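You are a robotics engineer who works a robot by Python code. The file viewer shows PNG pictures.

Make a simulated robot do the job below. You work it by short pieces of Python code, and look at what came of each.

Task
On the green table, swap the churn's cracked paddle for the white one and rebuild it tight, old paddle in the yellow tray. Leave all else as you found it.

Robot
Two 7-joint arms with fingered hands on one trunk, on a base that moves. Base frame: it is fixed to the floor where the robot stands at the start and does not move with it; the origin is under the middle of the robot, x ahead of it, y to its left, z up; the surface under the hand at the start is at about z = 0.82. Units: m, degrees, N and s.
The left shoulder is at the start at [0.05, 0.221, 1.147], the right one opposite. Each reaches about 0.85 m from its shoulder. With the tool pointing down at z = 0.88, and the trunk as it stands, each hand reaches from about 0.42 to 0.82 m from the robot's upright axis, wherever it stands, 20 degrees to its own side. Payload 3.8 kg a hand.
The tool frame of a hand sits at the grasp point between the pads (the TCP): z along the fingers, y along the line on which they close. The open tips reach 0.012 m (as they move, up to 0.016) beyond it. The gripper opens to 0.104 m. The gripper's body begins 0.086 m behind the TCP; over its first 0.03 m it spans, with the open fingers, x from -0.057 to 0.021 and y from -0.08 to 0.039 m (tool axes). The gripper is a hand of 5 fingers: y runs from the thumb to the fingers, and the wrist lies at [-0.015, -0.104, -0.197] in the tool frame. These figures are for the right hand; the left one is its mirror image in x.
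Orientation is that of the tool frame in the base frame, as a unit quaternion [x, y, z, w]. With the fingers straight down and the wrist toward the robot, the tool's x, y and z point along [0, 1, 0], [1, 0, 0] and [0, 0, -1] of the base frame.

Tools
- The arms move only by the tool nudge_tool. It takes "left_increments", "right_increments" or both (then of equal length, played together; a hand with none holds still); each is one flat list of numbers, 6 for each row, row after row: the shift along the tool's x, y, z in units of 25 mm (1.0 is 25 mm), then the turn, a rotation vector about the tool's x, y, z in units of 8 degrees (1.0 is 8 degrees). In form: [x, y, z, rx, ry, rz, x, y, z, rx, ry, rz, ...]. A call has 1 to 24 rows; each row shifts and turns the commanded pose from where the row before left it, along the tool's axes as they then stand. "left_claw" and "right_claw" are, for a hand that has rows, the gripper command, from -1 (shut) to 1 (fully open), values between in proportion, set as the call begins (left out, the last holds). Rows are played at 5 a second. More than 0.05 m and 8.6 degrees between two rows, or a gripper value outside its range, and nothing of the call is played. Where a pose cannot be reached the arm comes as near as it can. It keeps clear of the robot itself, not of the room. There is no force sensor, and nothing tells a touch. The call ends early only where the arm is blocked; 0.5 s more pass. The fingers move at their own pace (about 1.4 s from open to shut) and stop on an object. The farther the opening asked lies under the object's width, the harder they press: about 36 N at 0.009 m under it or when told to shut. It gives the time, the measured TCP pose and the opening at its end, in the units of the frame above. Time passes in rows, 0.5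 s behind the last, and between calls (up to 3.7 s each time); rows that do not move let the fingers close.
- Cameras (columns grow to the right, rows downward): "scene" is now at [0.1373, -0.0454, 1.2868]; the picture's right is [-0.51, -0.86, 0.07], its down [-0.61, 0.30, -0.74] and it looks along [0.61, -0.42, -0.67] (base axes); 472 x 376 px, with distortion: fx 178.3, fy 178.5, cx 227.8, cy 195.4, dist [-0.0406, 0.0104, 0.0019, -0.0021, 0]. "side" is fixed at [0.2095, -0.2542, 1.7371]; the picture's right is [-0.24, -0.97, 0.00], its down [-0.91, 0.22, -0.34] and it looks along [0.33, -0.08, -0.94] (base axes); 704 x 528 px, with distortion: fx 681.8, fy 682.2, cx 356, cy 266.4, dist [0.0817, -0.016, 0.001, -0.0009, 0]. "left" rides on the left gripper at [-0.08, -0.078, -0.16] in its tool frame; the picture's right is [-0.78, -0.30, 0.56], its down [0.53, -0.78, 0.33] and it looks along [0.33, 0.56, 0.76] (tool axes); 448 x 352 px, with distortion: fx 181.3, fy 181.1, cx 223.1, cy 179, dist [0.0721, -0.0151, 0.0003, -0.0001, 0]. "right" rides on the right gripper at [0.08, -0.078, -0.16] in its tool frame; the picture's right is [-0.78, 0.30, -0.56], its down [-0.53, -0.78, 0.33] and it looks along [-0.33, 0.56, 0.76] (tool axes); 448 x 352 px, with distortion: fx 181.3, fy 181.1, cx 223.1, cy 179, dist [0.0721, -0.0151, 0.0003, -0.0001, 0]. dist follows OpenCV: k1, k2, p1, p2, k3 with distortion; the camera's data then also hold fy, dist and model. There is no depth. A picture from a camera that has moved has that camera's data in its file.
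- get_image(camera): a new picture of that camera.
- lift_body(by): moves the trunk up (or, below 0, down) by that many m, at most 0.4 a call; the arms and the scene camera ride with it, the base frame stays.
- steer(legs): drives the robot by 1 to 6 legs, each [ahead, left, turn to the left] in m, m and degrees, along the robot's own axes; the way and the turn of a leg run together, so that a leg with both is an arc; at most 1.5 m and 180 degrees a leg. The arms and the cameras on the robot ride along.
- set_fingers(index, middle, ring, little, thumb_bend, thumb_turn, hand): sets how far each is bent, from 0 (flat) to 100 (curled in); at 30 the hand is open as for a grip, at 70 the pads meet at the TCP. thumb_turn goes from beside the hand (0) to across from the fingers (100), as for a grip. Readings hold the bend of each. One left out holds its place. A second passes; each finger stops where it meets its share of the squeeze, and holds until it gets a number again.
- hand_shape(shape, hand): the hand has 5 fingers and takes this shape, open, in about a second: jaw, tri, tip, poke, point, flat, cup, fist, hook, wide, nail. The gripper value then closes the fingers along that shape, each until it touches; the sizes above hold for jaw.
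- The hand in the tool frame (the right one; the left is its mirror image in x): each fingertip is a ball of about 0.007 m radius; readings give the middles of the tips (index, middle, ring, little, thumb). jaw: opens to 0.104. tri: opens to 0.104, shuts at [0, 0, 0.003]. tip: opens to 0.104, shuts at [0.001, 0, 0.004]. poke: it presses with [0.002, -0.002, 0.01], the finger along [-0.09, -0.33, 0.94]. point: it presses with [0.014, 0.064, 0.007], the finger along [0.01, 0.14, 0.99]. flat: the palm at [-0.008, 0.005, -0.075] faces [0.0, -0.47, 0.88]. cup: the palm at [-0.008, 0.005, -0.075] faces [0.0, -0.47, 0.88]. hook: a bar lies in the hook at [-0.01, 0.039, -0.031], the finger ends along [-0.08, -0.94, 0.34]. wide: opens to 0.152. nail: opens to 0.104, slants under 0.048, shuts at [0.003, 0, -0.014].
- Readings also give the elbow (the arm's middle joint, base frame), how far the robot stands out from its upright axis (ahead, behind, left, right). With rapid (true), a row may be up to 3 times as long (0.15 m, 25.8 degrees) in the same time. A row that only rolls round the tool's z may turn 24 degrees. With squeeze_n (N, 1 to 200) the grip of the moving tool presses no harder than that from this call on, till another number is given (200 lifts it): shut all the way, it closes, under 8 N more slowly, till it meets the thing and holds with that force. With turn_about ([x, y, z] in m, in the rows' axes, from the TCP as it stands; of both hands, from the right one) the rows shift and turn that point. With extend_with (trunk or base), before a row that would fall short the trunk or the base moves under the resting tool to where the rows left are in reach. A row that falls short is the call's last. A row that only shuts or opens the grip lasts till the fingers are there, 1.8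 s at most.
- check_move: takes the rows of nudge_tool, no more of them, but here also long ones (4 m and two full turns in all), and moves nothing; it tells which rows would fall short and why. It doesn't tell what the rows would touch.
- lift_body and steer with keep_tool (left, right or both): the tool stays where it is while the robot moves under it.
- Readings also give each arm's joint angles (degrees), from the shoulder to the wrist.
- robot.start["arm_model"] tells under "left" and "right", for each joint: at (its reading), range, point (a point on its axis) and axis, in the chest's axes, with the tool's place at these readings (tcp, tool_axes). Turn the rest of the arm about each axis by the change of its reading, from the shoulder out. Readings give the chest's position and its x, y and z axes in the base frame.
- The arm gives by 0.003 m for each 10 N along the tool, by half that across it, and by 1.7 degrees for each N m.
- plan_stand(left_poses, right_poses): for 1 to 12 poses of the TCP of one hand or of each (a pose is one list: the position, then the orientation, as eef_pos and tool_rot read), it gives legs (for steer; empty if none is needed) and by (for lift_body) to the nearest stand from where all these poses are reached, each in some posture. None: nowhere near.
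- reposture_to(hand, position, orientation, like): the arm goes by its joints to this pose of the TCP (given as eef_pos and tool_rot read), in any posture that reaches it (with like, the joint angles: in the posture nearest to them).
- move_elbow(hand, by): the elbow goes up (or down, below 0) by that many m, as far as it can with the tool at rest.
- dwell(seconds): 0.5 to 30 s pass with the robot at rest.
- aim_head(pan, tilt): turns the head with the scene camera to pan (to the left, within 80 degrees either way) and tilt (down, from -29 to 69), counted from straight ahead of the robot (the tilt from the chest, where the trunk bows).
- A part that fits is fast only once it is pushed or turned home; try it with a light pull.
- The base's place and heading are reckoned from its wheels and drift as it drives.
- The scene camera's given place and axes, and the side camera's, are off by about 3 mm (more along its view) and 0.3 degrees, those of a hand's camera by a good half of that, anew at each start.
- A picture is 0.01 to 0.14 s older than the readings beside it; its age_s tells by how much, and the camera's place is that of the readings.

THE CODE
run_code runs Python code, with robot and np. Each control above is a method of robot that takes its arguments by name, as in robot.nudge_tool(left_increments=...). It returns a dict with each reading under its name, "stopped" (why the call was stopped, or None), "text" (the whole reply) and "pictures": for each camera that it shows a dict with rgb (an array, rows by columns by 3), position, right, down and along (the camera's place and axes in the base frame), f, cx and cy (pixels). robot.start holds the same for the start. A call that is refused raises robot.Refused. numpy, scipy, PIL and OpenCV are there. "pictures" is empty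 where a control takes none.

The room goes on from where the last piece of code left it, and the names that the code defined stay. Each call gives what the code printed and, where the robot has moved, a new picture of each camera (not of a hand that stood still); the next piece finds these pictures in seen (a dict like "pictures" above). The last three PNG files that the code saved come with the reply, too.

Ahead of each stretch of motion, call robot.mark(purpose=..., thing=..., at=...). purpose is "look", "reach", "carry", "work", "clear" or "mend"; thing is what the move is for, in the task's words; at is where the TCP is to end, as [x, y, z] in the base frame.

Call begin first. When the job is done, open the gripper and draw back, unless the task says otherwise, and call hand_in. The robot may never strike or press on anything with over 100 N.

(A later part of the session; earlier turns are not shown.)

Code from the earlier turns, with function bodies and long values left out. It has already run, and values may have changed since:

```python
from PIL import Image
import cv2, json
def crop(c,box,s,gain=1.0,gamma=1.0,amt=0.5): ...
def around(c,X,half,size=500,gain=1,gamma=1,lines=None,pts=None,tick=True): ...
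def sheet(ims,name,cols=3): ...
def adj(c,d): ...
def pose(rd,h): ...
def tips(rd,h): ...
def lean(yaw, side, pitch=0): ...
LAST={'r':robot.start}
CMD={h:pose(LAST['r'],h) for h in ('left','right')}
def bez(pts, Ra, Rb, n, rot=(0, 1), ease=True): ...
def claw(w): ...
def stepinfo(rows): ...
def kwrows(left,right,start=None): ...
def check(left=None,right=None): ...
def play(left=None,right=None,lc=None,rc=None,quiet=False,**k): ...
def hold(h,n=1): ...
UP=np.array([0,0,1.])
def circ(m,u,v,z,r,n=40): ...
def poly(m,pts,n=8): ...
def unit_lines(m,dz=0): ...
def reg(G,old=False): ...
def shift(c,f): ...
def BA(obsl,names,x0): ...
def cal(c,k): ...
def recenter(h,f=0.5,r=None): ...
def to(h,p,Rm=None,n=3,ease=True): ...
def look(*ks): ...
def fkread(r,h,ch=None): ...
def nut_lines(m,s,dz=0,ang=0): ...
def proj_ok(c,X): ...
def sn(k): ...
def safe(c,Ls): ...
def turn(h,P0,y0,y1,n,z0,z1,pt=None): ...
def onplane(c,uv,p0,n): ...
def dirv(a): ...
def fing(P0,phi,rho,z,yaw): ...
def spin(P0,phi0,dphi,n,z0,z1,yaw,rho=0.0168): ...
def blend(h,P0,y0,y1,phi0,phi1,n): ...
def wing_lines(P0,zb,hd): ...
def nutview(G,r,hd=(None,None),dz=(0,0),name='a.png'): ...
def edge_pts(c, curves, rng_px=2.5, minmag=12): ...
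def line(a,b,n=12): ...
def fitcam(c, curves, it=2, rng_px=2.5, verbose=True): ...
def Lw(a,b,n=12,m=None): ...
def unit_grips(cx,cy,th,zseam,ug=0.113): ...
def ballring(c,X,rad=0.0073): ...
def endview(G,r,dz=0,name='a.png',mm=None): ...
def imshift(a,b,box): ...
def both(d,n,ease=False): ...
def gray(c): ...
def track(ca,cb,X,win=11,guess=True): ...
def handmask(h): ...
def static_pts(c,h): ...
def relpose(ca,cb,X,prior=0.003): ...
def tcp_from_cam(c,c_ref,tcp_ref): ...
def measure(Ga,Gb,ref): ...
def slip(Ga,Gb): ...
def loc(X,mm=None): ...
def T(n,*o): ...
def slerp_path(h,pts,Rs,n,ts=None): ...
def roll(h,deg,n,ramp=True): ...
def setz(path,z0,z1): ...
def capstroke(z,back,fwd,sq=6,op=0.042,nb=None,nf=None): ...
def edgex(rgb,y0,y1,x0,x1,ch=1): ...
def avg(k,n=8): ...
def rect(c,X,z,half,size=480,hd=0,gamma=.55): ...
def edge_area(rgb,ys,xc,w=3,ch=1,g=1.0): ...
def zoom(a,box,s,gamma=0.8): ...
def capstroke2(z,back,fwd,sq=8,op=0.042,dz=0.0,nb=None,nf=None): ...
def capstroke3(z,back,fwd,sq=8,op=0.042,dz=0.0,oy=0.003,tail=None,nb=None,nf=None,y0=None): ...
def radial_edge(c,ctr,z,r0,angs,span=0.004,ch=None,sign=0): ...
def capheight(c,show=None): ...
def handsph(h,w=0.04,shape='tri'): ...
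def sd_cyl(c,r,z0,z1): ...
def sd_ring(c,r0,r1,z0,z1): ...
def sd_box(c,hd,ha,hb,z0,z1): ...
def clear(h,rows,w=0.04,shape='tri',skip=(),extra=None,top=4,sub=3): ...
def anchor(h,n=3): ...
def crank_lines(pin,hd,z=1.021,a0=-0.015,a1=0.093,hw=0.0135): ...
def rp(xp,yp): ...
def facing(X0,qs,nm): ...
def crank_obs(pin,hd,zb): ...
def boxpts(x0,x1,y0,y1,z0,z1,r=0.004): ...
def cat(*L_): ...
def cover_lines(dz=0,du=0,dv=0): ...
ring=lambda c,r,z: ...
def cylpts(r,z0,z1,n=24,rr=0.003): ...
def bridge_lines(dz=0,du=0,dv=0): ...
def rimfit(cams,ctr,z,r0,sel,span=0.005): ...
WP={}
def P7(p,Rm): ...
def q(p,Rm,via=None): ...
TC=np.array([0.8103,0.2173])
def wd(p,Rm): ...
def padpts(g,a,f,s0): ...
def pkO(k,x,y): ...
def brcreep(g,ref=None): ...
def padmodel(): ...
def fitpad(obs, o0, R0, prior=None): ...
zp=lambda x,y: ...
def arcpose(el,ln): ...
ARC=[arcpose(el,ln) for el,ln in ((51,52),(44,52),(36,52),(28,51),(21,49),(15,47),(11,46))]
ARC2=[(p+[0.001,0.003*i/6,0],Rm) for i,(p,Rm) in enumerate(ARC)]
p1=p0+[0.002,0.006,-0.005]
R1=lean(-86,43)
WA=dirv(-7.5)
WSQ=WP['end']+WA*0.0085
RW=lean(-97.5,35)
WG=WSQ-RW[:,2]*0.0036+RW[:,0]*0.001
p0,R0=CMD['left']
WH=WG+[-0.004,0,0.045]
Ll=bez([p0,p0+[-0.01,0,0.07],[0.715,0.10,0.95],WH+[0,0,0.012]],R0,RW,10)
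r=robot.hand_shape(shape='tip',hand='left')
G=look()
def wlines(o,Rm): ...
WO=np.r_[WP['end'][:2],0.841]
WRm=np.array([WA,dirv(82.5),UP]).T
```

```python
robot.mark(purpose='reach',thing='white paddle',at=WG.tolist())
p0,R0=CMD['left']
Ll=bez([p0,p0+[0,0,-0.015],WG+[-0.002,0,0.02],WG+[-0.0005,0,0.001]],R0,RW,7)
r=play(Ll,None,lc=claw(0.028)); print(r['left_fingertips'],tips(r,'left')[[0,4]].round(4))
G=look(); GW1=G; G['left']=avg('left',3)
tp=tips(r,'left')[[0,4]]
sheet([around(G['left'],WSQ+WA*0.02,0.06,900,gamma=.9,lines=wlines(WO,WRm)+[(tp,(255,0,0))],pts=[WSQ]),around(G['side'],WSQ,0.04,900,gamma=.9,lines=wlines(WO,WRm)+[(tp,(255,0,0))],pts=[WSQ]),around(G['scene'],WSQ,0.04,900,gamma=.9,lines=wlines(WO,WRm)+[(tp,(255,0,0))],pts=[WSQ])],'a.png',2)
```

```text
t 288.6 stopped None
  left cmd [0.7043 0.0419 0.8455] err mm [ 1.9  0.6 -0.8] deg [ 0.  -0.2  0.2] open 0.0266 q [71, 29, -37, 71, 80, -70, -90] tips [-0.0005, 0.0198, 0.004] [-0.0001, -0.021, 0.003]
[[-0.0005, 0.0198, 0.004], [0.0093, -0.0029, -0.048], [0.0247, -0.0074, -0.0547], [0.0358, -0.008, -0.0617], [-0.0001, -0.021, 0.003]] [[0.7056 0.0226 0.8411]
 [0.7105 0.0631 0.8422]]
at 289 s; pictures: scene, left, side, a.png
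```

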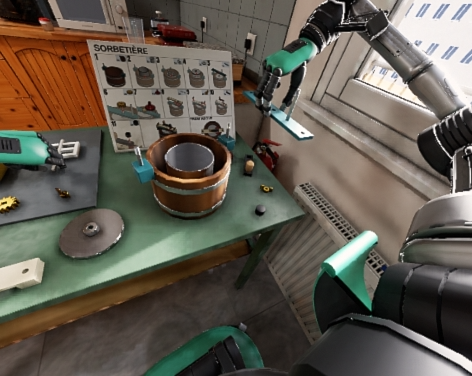

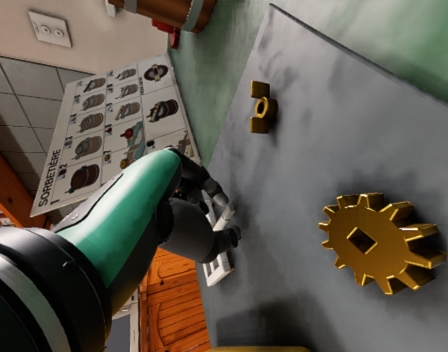

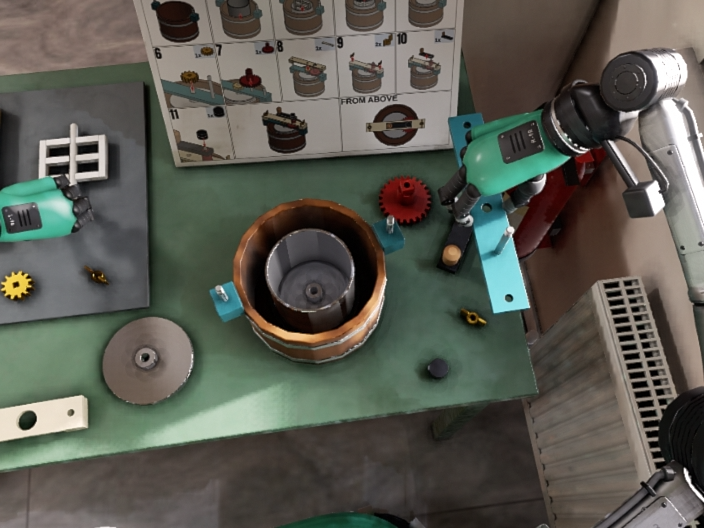

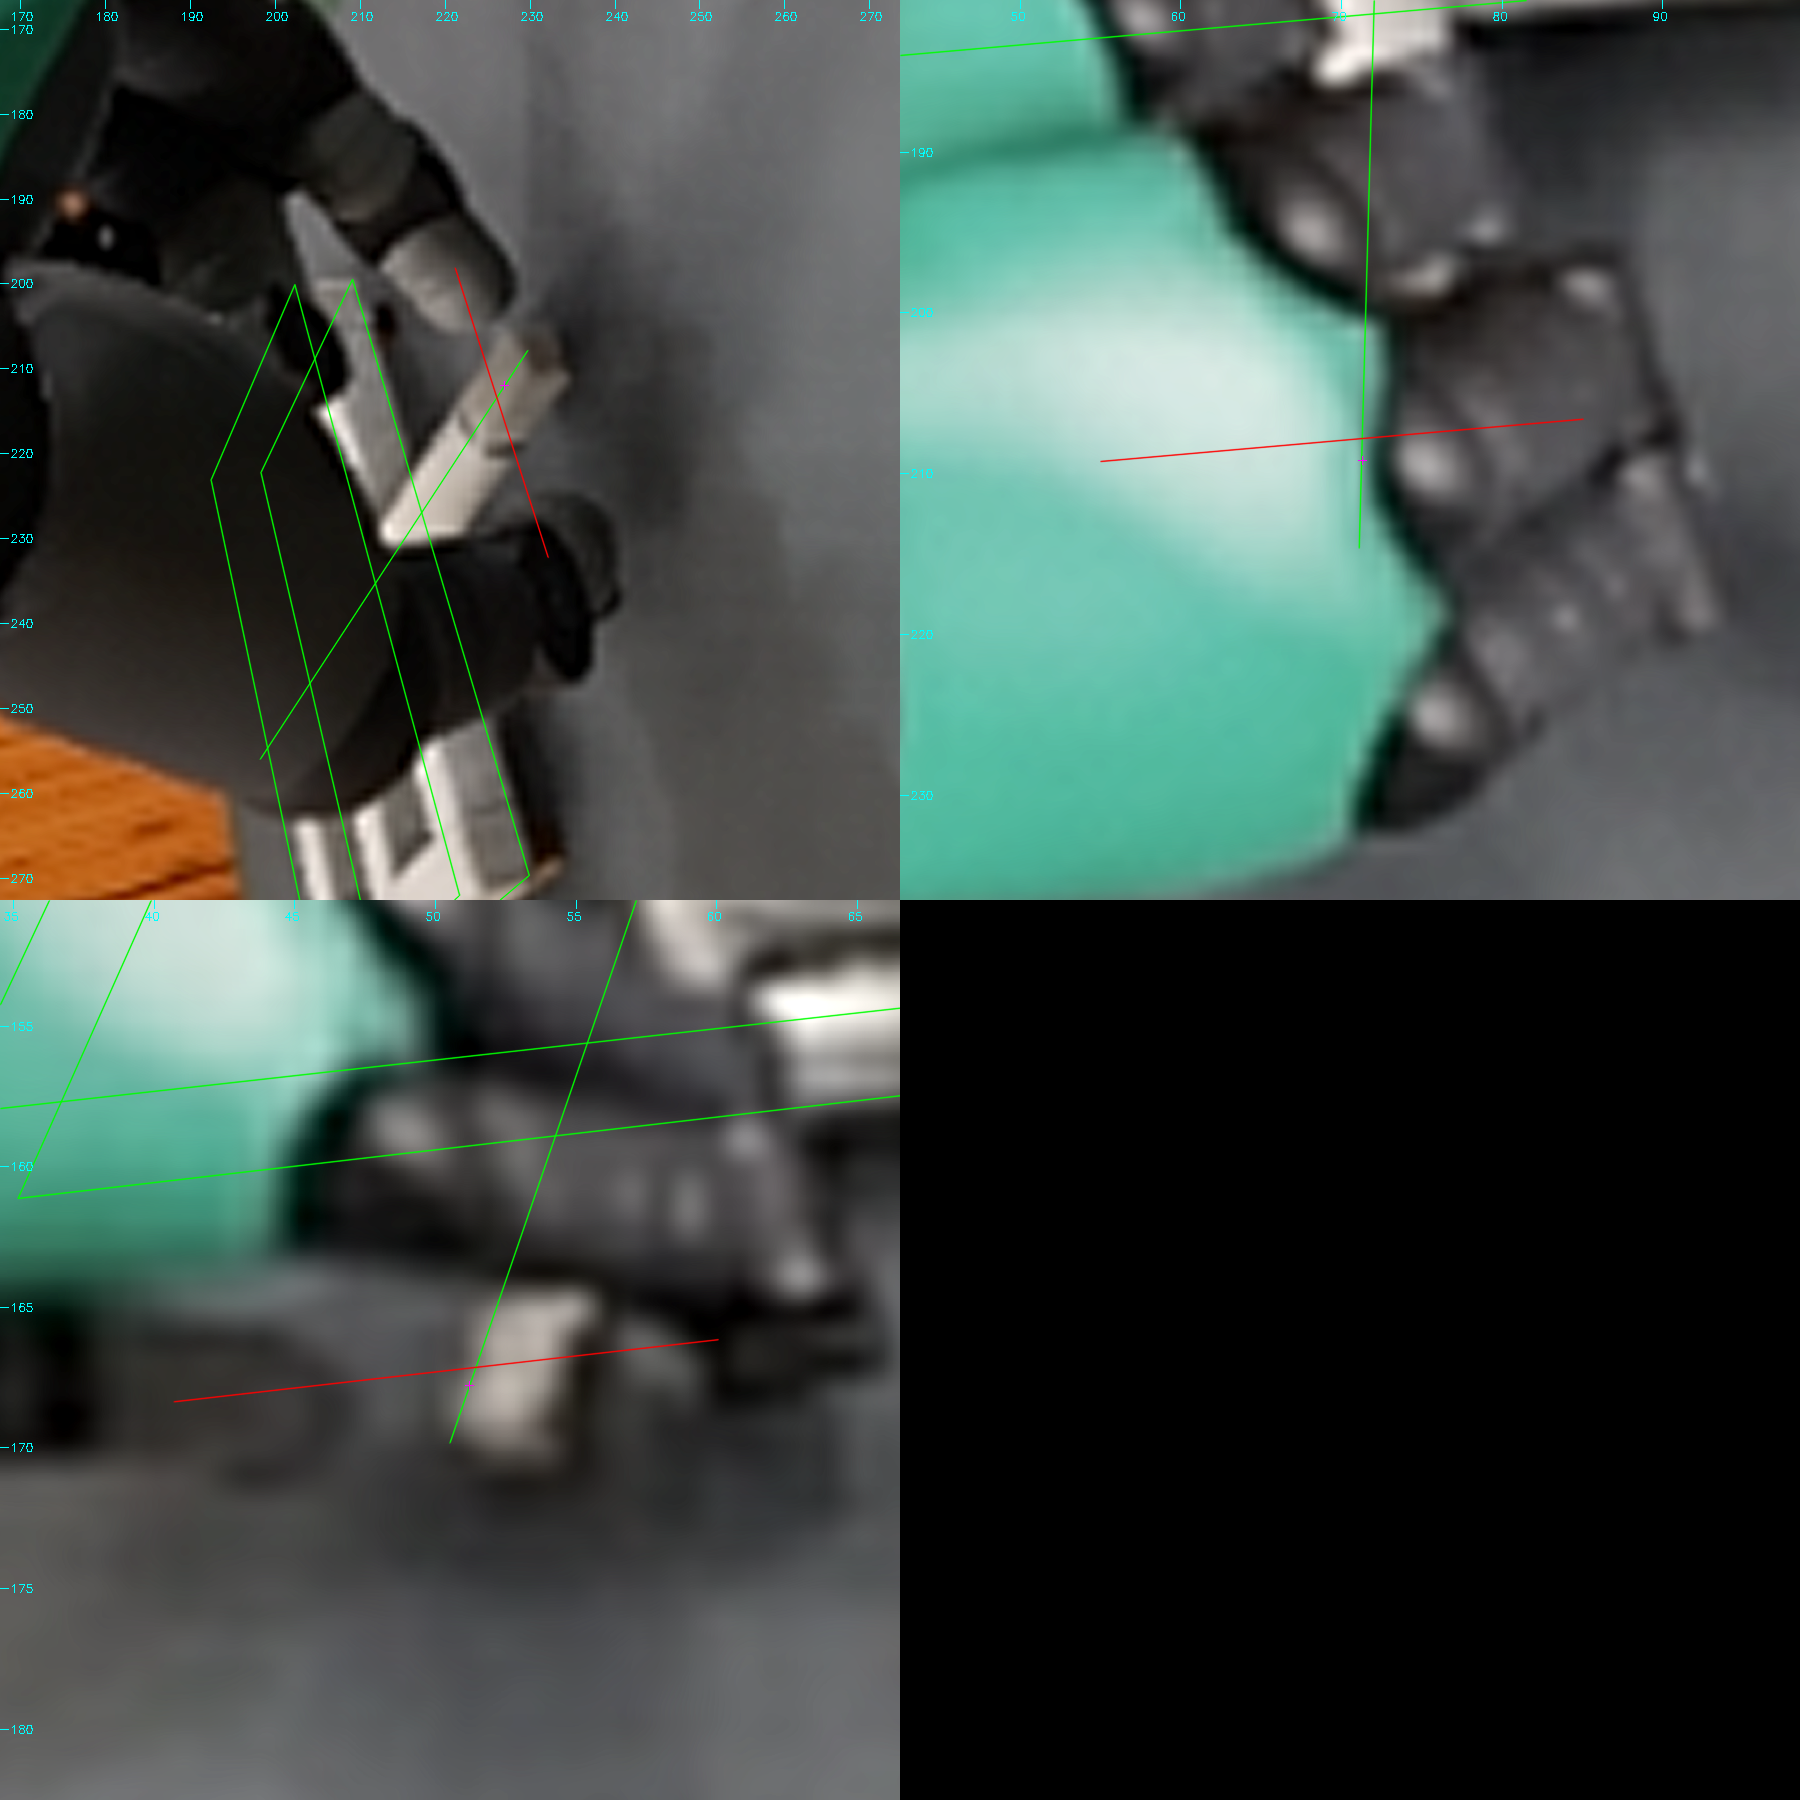

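```python
p1=CMD['left'][0]+np.array([-0.0015,-0.0004,-0.0009])
r=play([(p1,RW)],None); print(tips(r,'left')[[0,4]].round(4))
r=play(hold('left',1),None,lc=-1,squeeze_n=8); print(r['left_fingertips'],tips(r,'left')[[0,4]].round(4))
r=play(hold('left',2),None); print(r['left_fingertips'],tips(r,'left')[[0,4]].round(4))
G=look(); GW2=G; G['left']=avg('left',2)
tp=tips(r,'left')[[0,4]]
sheet([around(G['left'],WSQ+WA*0.02,0.06,900,gamma=.7,lines=wlines(WO,WRm)+[(tp,(255,0,0))],pts=[WSQ]),around(G['side'],WSQ+WA*0.06,0.1,900,gamma=.9,lines=wlines(WO,WRm)+[(tp,(255,0,0))],pts=[WSQ])],'a.png',2)
```

```text
t 289.3 stopped None
  left cmd [0.7028 0.0415 0.8446] err mm [ 1.1  0.3 -0.3] deg [ 0.  -0.2  0.1] open 0.0279 q [70, 29, -37, 71, 80, -69, -89] tips [-0.0002, 0.0219, 0.0041] [0.0006, -0.0218, 0.003]
[[0.7032 0.0198 0.8408]
 [0.7089 0.0631 0.8422]]
t 291.2 stopped None
  left cmd [0.7028 0.0415 0.8446] err mm [ 1.1  0.4 -0.6] deg [ 0.  -0.2  0.1] open 0.0028 q [70, 29, -37, 71, 80, -69, -89] tips [-0.0023, 0.0068, 0.0032] [-0.0001, -0.0106, 0.0034]
[[-0.0023, 0.0068, 0.0032], [0.0091, -0.0037, -0.0527], [0.025, -0.007, -0.0608], [0.0366, -0.0072, -0.0671], [-0.0001, -0.0106, 0.0034]] [[0.703  0.0352 0.8401]
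 [0.7071 0.0522 0.8412]]
t 291.9 stopped None
  left cmd [0.7028 0.0415 0.8446] err mm [ 1.1  0.4 -0.6] deg [ 0.  -0.2  0.1] open 0.0027 q [70, 29, -37, 71, 80, -69, -89] tips [-0.0016, 0.0057, 0.0042] [-0.0001, -0.0106, 0.0034]
[[-0.0016, 0.0057, 0.0042], [0.0089, -0.0029, -0.058], [0.0246, -0.0064, -0.0652], [0.0368, -0.0058, -0.0701], [-0.0001, -0.0106, 0.0034]] [[0.7043 0.0361 0.8396]
 [0.7071 0.0522 0.8412]]
at 292 s; pictures: scene, left, side, a.png
```

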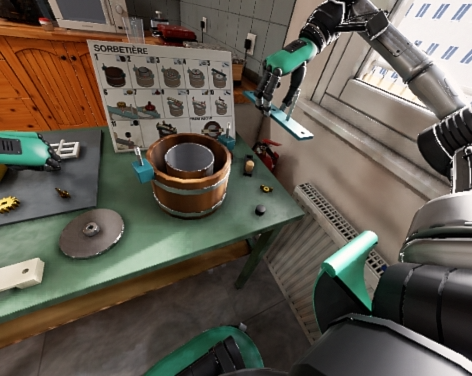

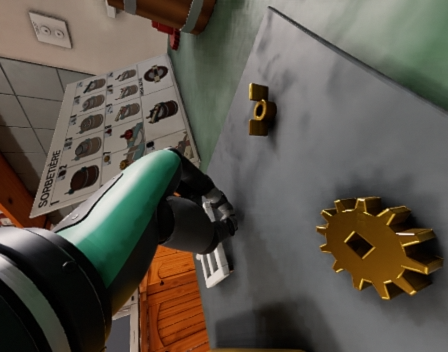

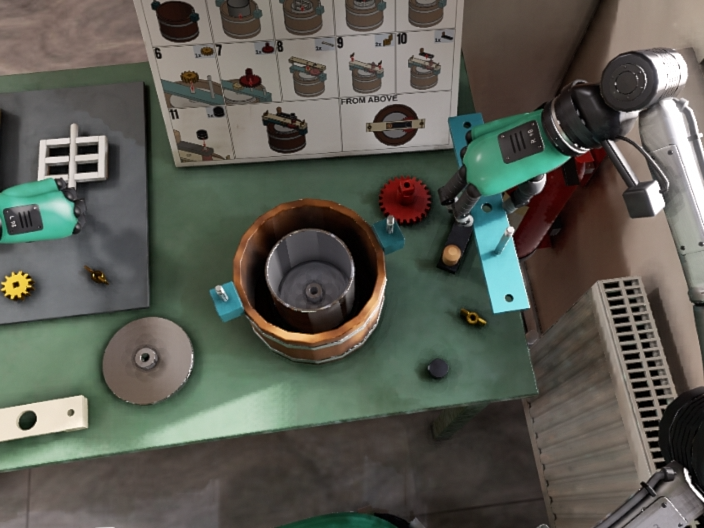

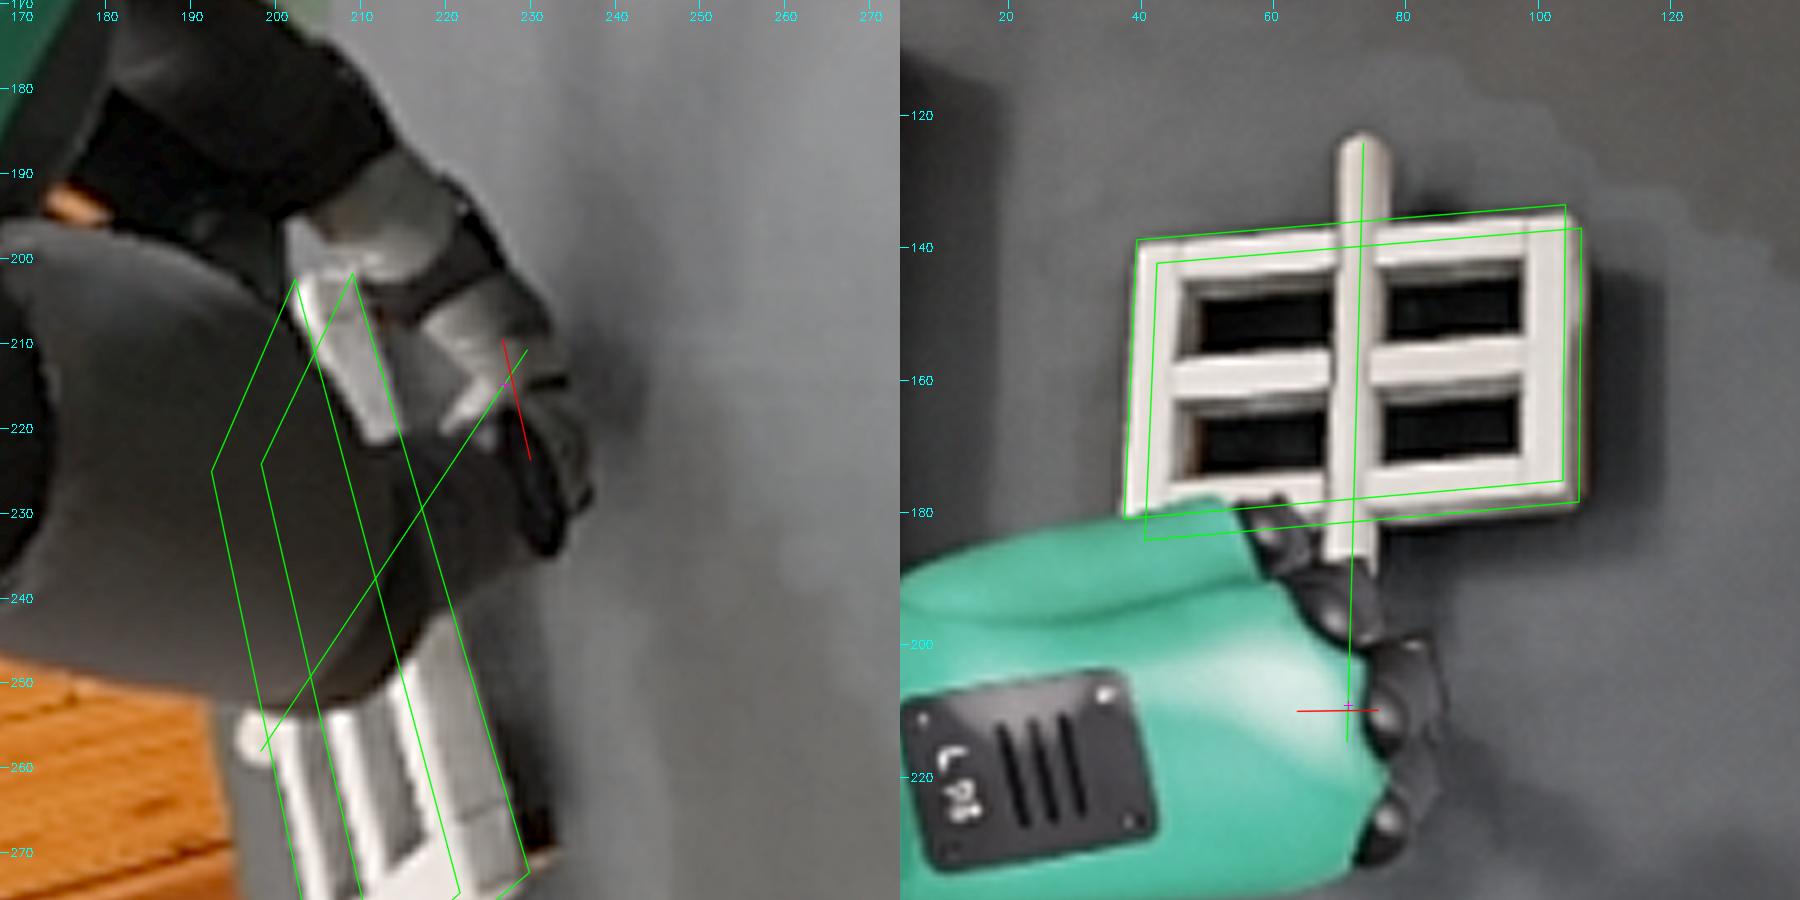

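```python
robot.mark(purpose='carry',thing='white paddle',at=[0.501,-0.2654,0.98])
W0=CMD['left'][0].copy()
def warc(el,ln=35,L_=0.14):
    e=np.radians(el); return (W0+WA*L_*(1-np.cos(e))+UP*L_*np.sin(e),lean(-97.5,ln))
Ll=[warc(e) for e in (1.5,5,11,18,25)]
r=play(Ll,None); print(r['left_fingertips'])
G=look(); GW3=G
X1=WSQ+WA*0.07+[0,0,0.03]
sheet([around(G['left'],X1,0.1,800,gamma=.7),around(G['side'],X1,0.11,800,gamma=.9,lines=wlines(WO,WRm)),around(G['scene'],X1,0.11,800,gamma=.9)],'a.png',2)
```

```text
t 293.4 stopped None
  left cmd [0.7158 0.0397 0.9038] err mm [ 1.   0.2 -1. ] deg [-0.1 -0.2  0. ] open 0.0027 q [78, 27, -36, 67, 80, -75, -87] tips [-0.0016, 0.0057, 0.0042] [-0.0001, -0.0106, 0.0034]
[[-0.0016, 0.0057, 0.0042], [0.0082, -0.0027, -0.0592], [0.025, -0.0046, -0.0661], [0.0368, -0.0058, -0.0701], [-0.0001, -0.0106, 0.0034]]
at 293 s; pictures: scene, left, side, a.png
```

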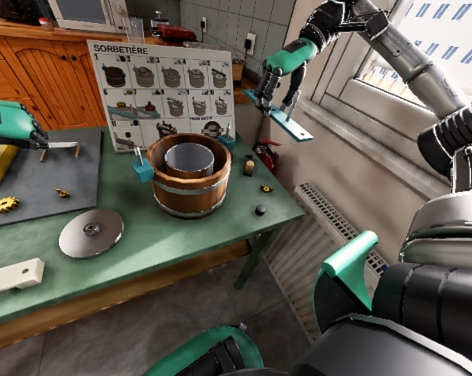

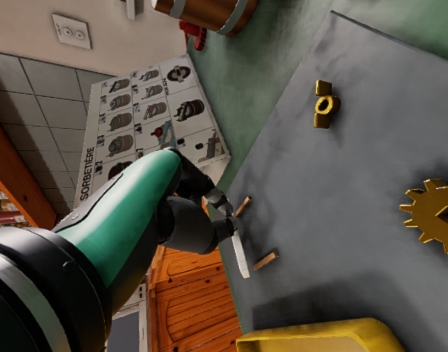

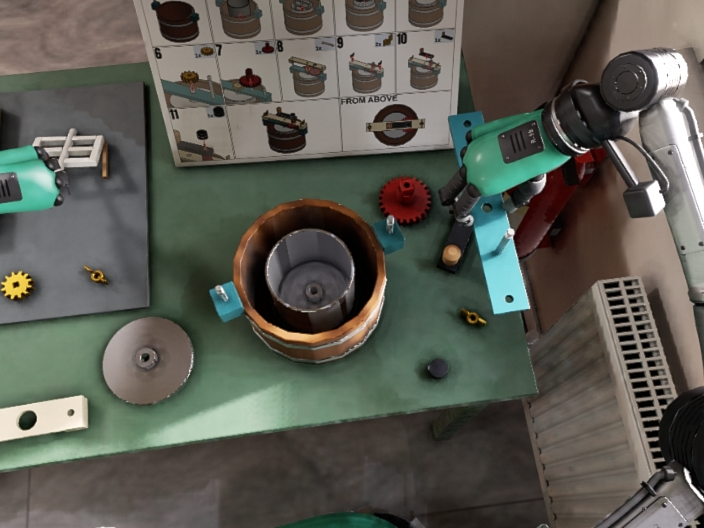

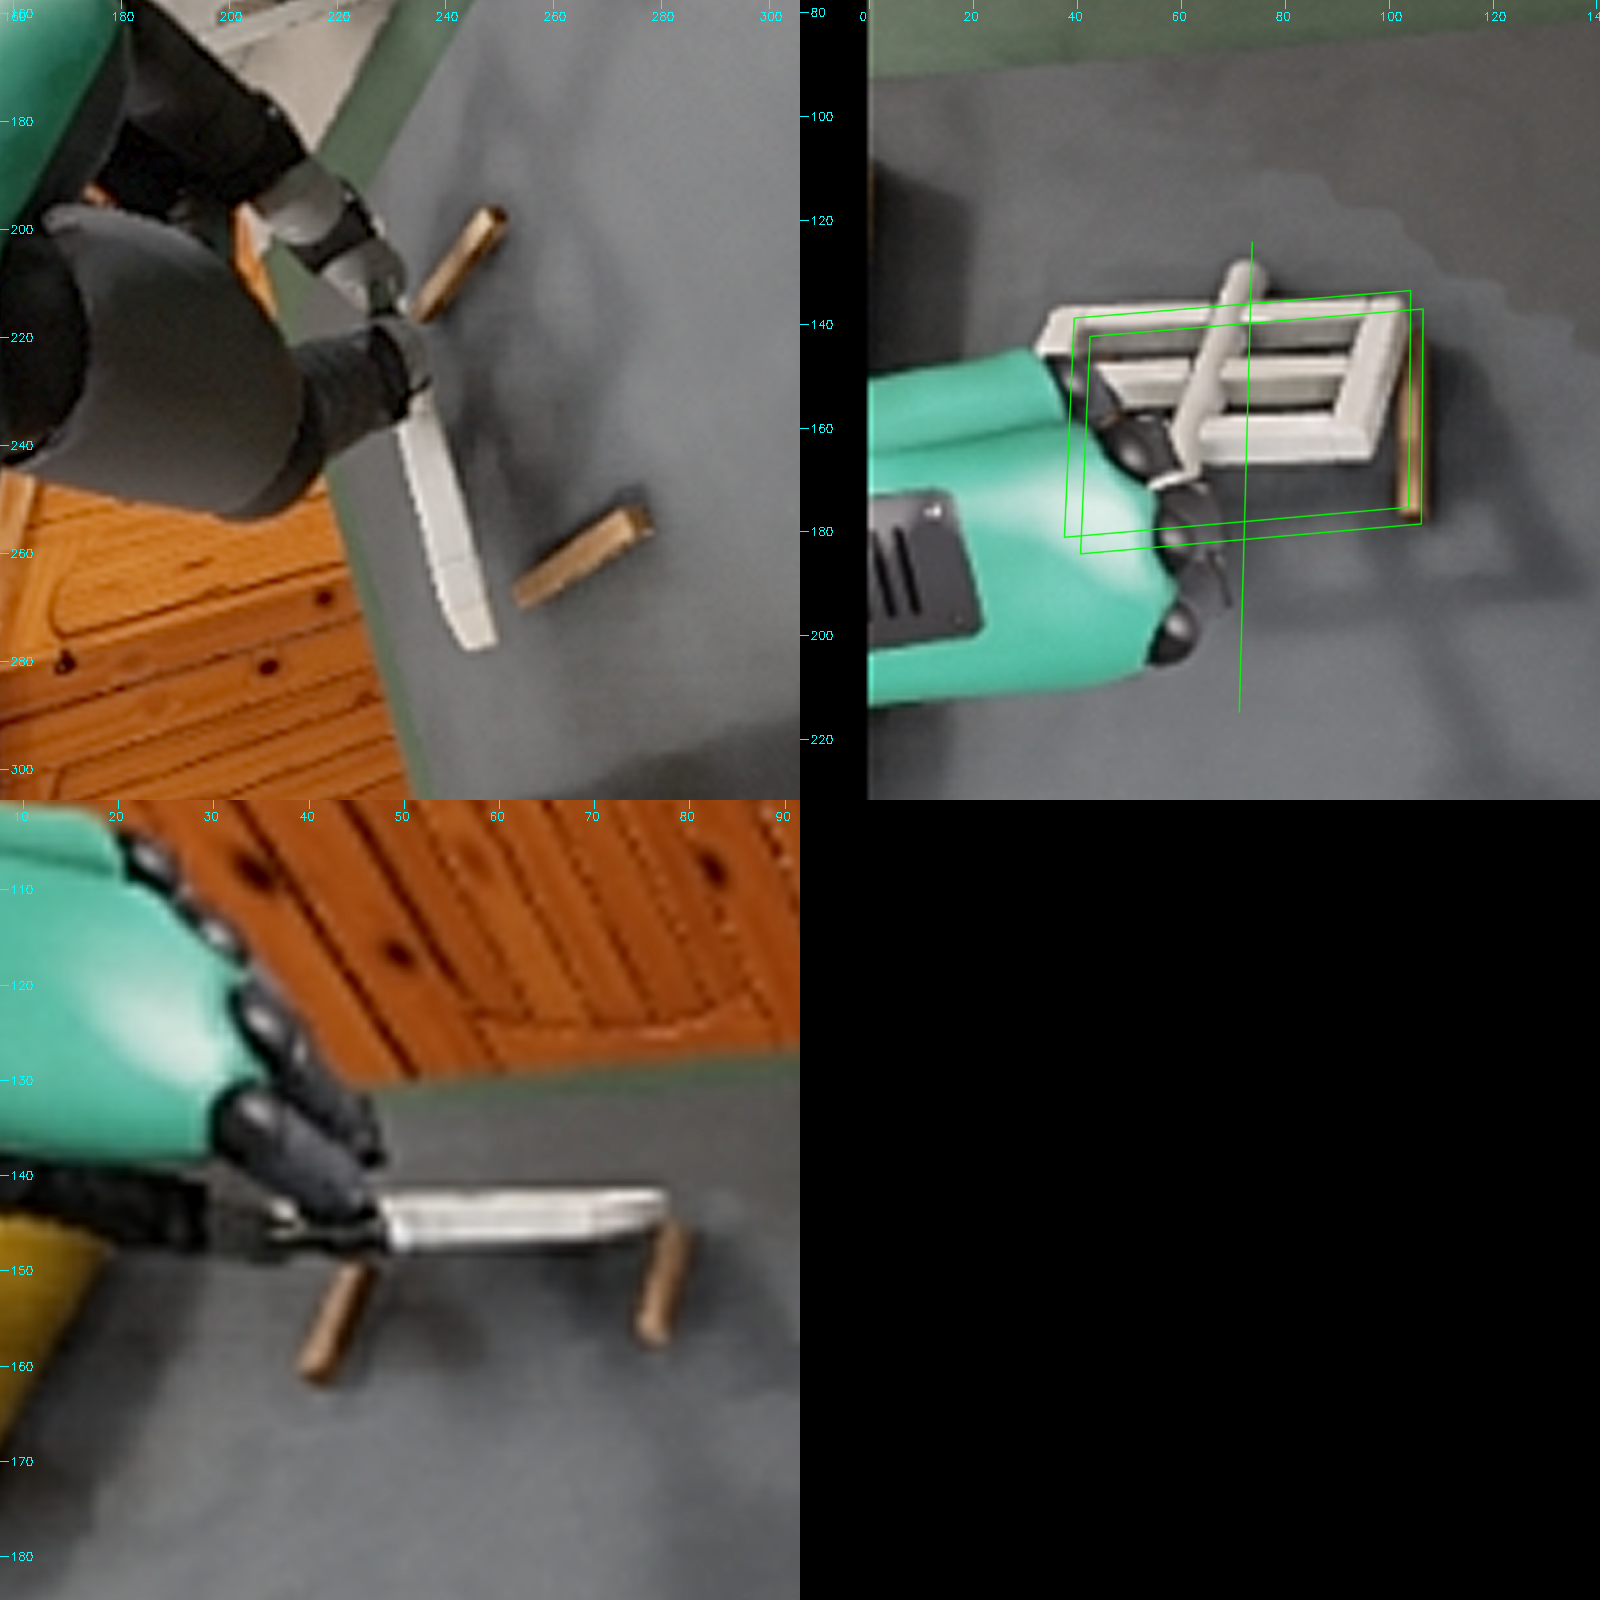

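```python
import inspect
G=look()
print(G.keys())
Image.fromarray(cv2.resize(G['side']['rgb'],None,fx=2,fy=2,interpolation=cv2.INTER_CUBIC)).save('a.png')
sheet([cv2.resize(G[k]['rgb'],None,fx=2,fy=2,interpolation=cv2.INTER_CUBIC) for k in ('scene','left','right')],'b.png',2)
r=LAST['r']
print(r['text'])
print(W0,WA)
```

```text
dict_keys(['side', 'scene', 'left', 'right'])
time_s: 293.4
left_eef_pos: [0.7168, 0.0399, 0.9028]
left_tool_rot: [0.951, -0.062, 0.302, 0.02]
left_opening: 0.0027
left_shape: tip
left_bend: [69.0, 100.0, 100.0, 100.0, 67.0, 100.0]
left_fingertips: [[-0.0016, 0.0057, 0.0042], [0.0082, -0.0027, -0.0592], [0.025, -0.0046, -0.0661], [0.0368, -0.0058, -0.0701], [-0.0001, -0.0106, 0.0034]]
left_joint angles: [78.3, 26.8, -36.4, 67.1, 79.7, -74.6, -87.3]
left_elbow: [0.3318, 0.2425, 0.9575]
right_eef_pos: [0.4898, -0.4752, 1.0336]
right_tool_rot: [0.043, 0.999, 0.001, 0.0]
right_opening: 0.0298
right_shape: tri
right_bend: [57.0, 57.0, 100.0, 100.0, 57.0, 100.0]
right_fingertips: [[0.0088, 0.0231, 0.0044], [-0.0082, 0.0235, 0.0038], [-0.0258, -0.0038, -0.0655], [-0.0368, -0.0064, -0.0709], [-0.0006, -0.0262, 0.0033]]
right_joint angles: [135.6, 71.6, -100.4, 78.1, 132.4, -99.7, -68.4]
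right_elbow: [0.1853, -0.5866, 1.1152]
left joints allow a turn about the tool's z of: [100.0, -270.0]
trunk travel left (down, up): [-0.145, 0.311]
robot x, y, heading: [-0.0005, -0.0966, 0.1]
stands out: [0.738, 0.316, 0.413, 0.544]
chest position: [0.0421, -0.0972, 1.0655]
chest axes: [[0.9679, 0.0016, -0.2513], [-0.0015, 1.0, 0.0005], [0.2513, -0.0001, 0.9679]]
head pan, tilt: [-30.8, 35.3]
[0.70279222 0.04145313 0.84462252] [ 0.99144486 -0.13052619  0.        ]
at 293 s; pictures: a.png, b.png
```

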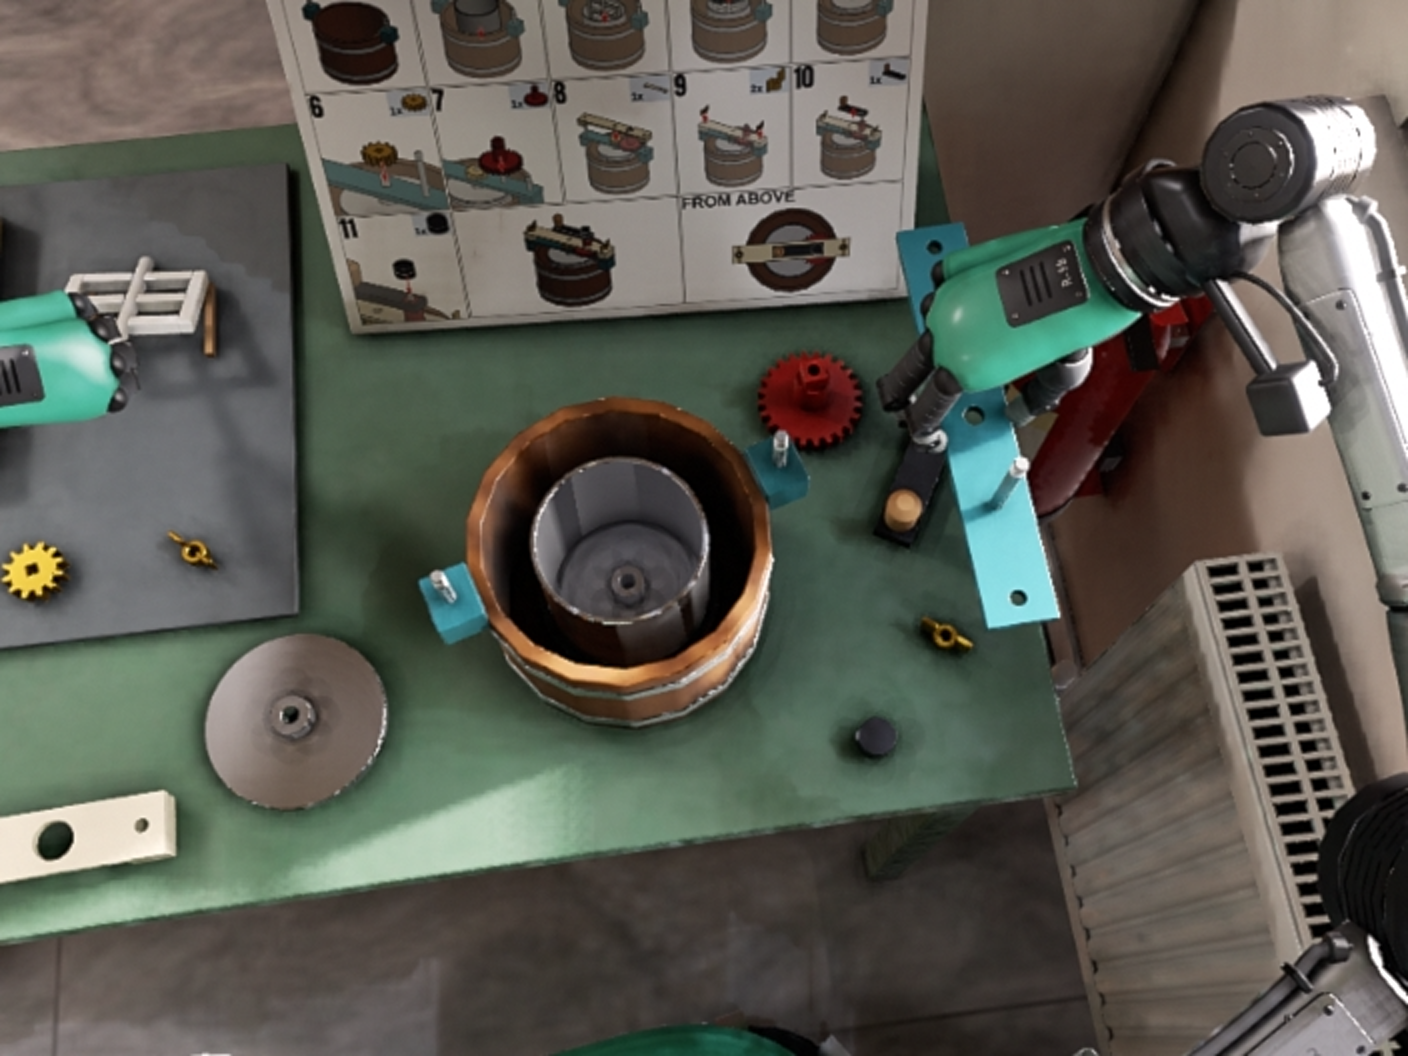

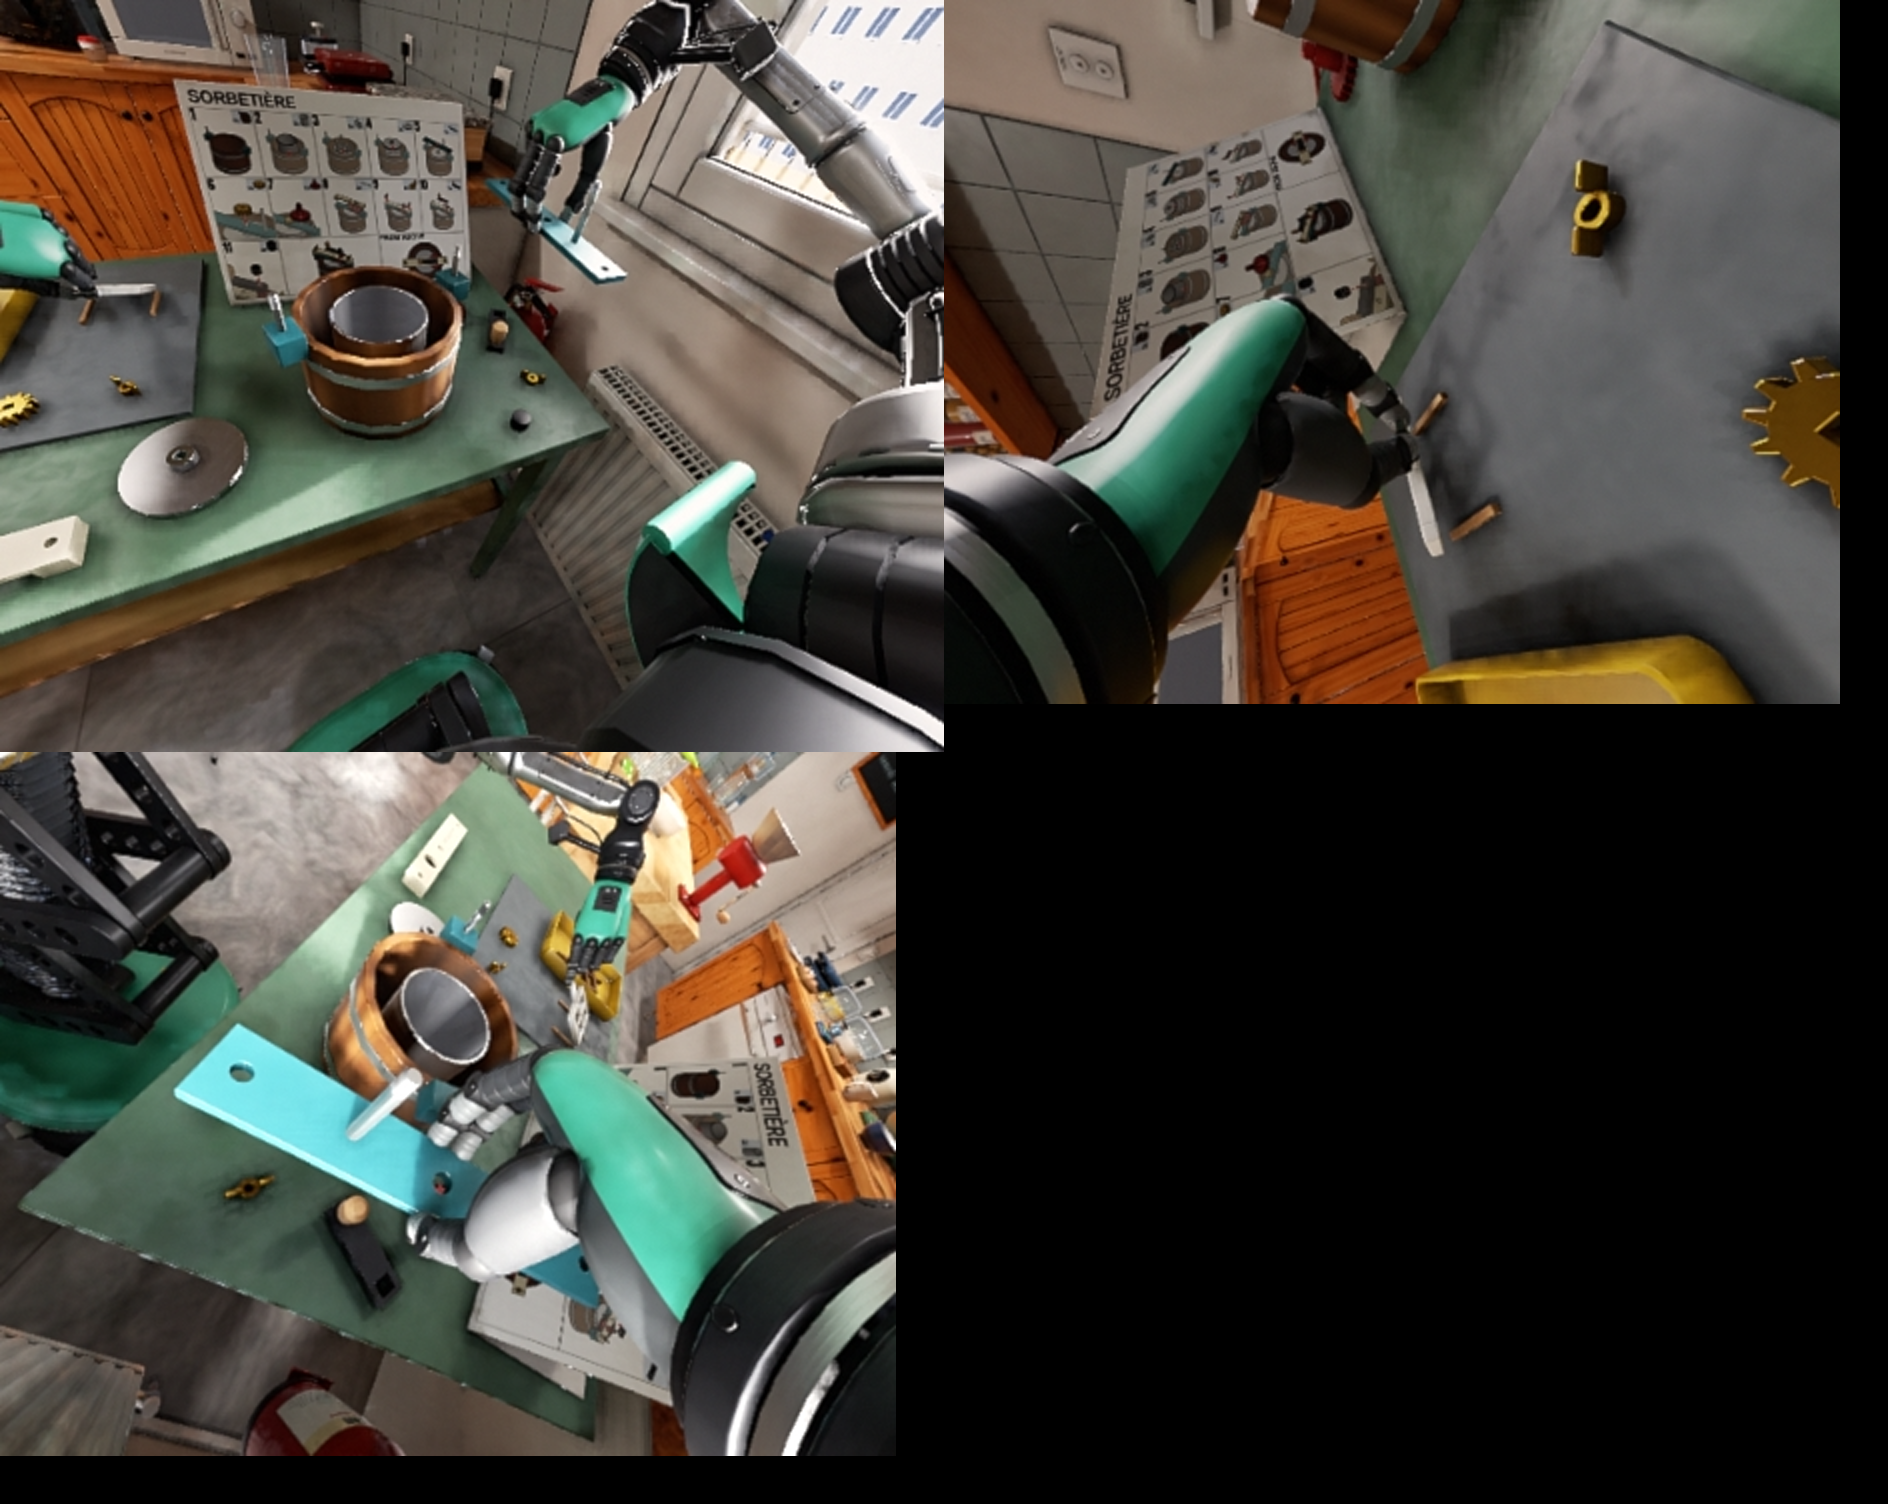

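```python
rows=[warc(e,35+ (e-25)*0.1) for e in (29,35,42,48,52)]
check(rows)
robot.mark(purpose='carry',thing='white paddle',at=rows[-1][0].round(4).tolist())
r=play(rows)
G=look(); GW5=G
X=rows[-1][0]+[0.04,0,-0.06]
sheet([around(G[k],X,0.11,600,gamma=.7) for k in ('side','scene','left','right')],'a.png',2)
print(brcreep(G))
```

```text
{'left_increments': (5, np.float64(17.1), np.float64(0.7))}
every row is in reach
left fingertips at the last pose, as now bent (base frame): [[0.758, 0.029, 0.95], [0.729, 0.041, 1.006], [0.738, 0.041, 1.021], [0.745, 0.042, 1.032], [0.761, 0.045, 0.952]]
t 294.9 stopped None
  left cmd [0.7561 0.0344 0.9549] err mm [ 0.4  0.7 -2.3] deg [ 0.4 -0.1 -0.4] open 0.0006 q [90, 20, -37, 51, 79, -76, -94] tips [-0.0025, 0.0073, 0.0038] [-0.0009, -0.0101, 0.003]
[[-1.2400000095367432, 2.7699999809265137], [-0.4399999976158142, 0.5], [1.2100000381469727, -0.029999999329447746], [-3.25, 0.7400000095367432]]
at 295 s; pictures: scene, left, side, a.png
```

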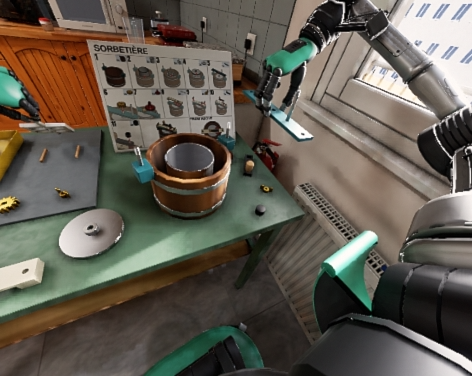

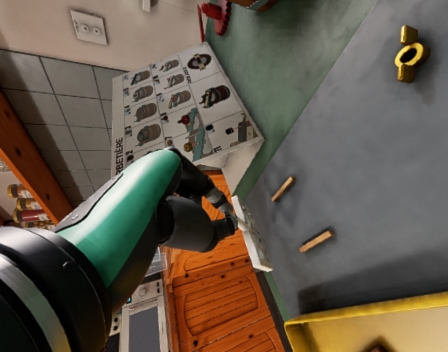

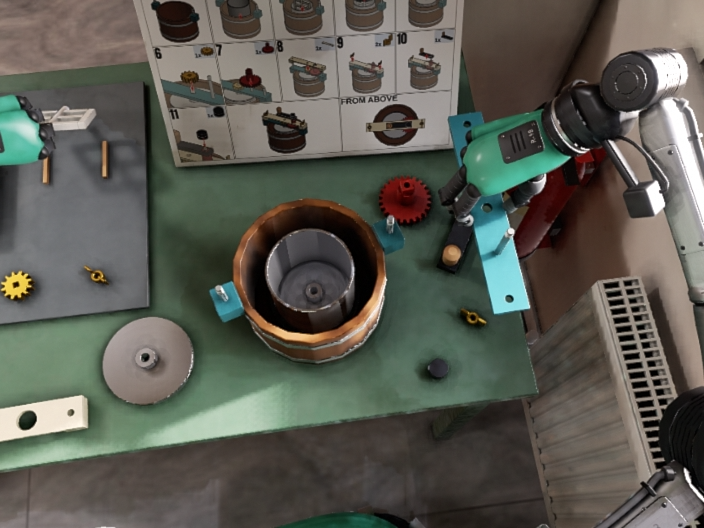

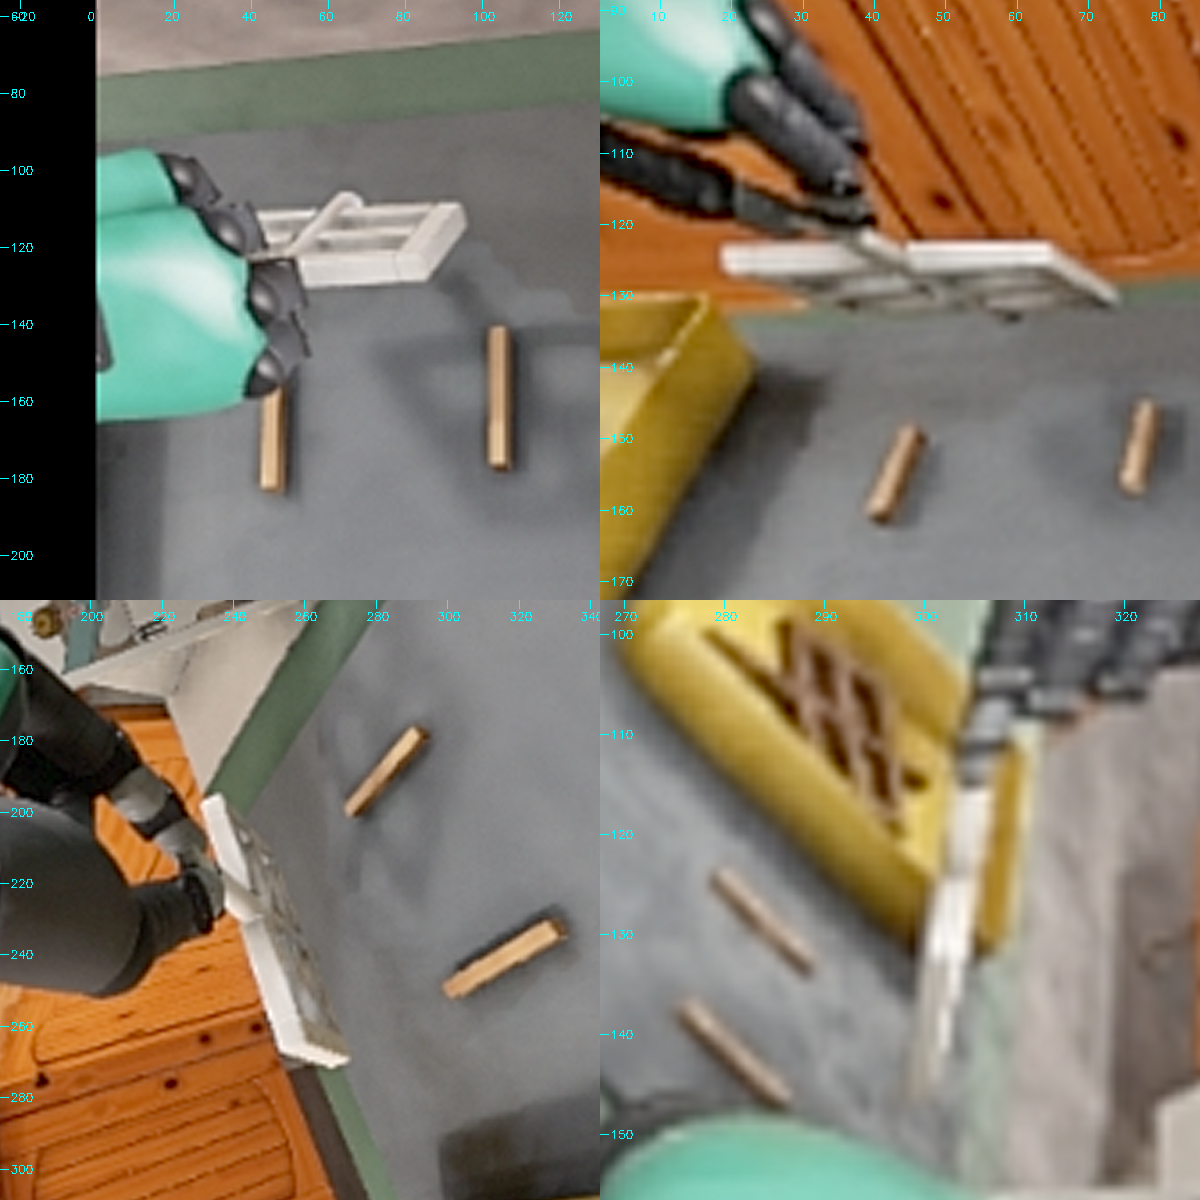

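```python
G={k:avg(k,6) for k in ('side','scene','left','right')}; GW5=G
p,Rm=pose(LAST['r'],'left'); T=tips(LAST['r'],'left'); pin=(T[0]+T[4])/2; print(pin)
def padR(el,hd=-7.5):
    s=np.cos(np.radians(el))*dirv(hd)-np.sin(np.radians(el))*UP; t=dirv(hd+90); return np.c_[s,t,np.cross(s,t)]
ims=[]
for el in (30,40):
    Rp=padR(el); o=pin-Rp[:,0]*0.0085
    ims+=[around(G[k],o+Rp[:,0]*0.07,0.08,480,gamma=.8,lines=wlines(o,Rp)) for k in ('side','scene','left','right')]
sheet(ims,'a.png',4)
```

```text
[0.75742556 0.03641085 0.94888046]
at 295 s; pictures: a.png
```

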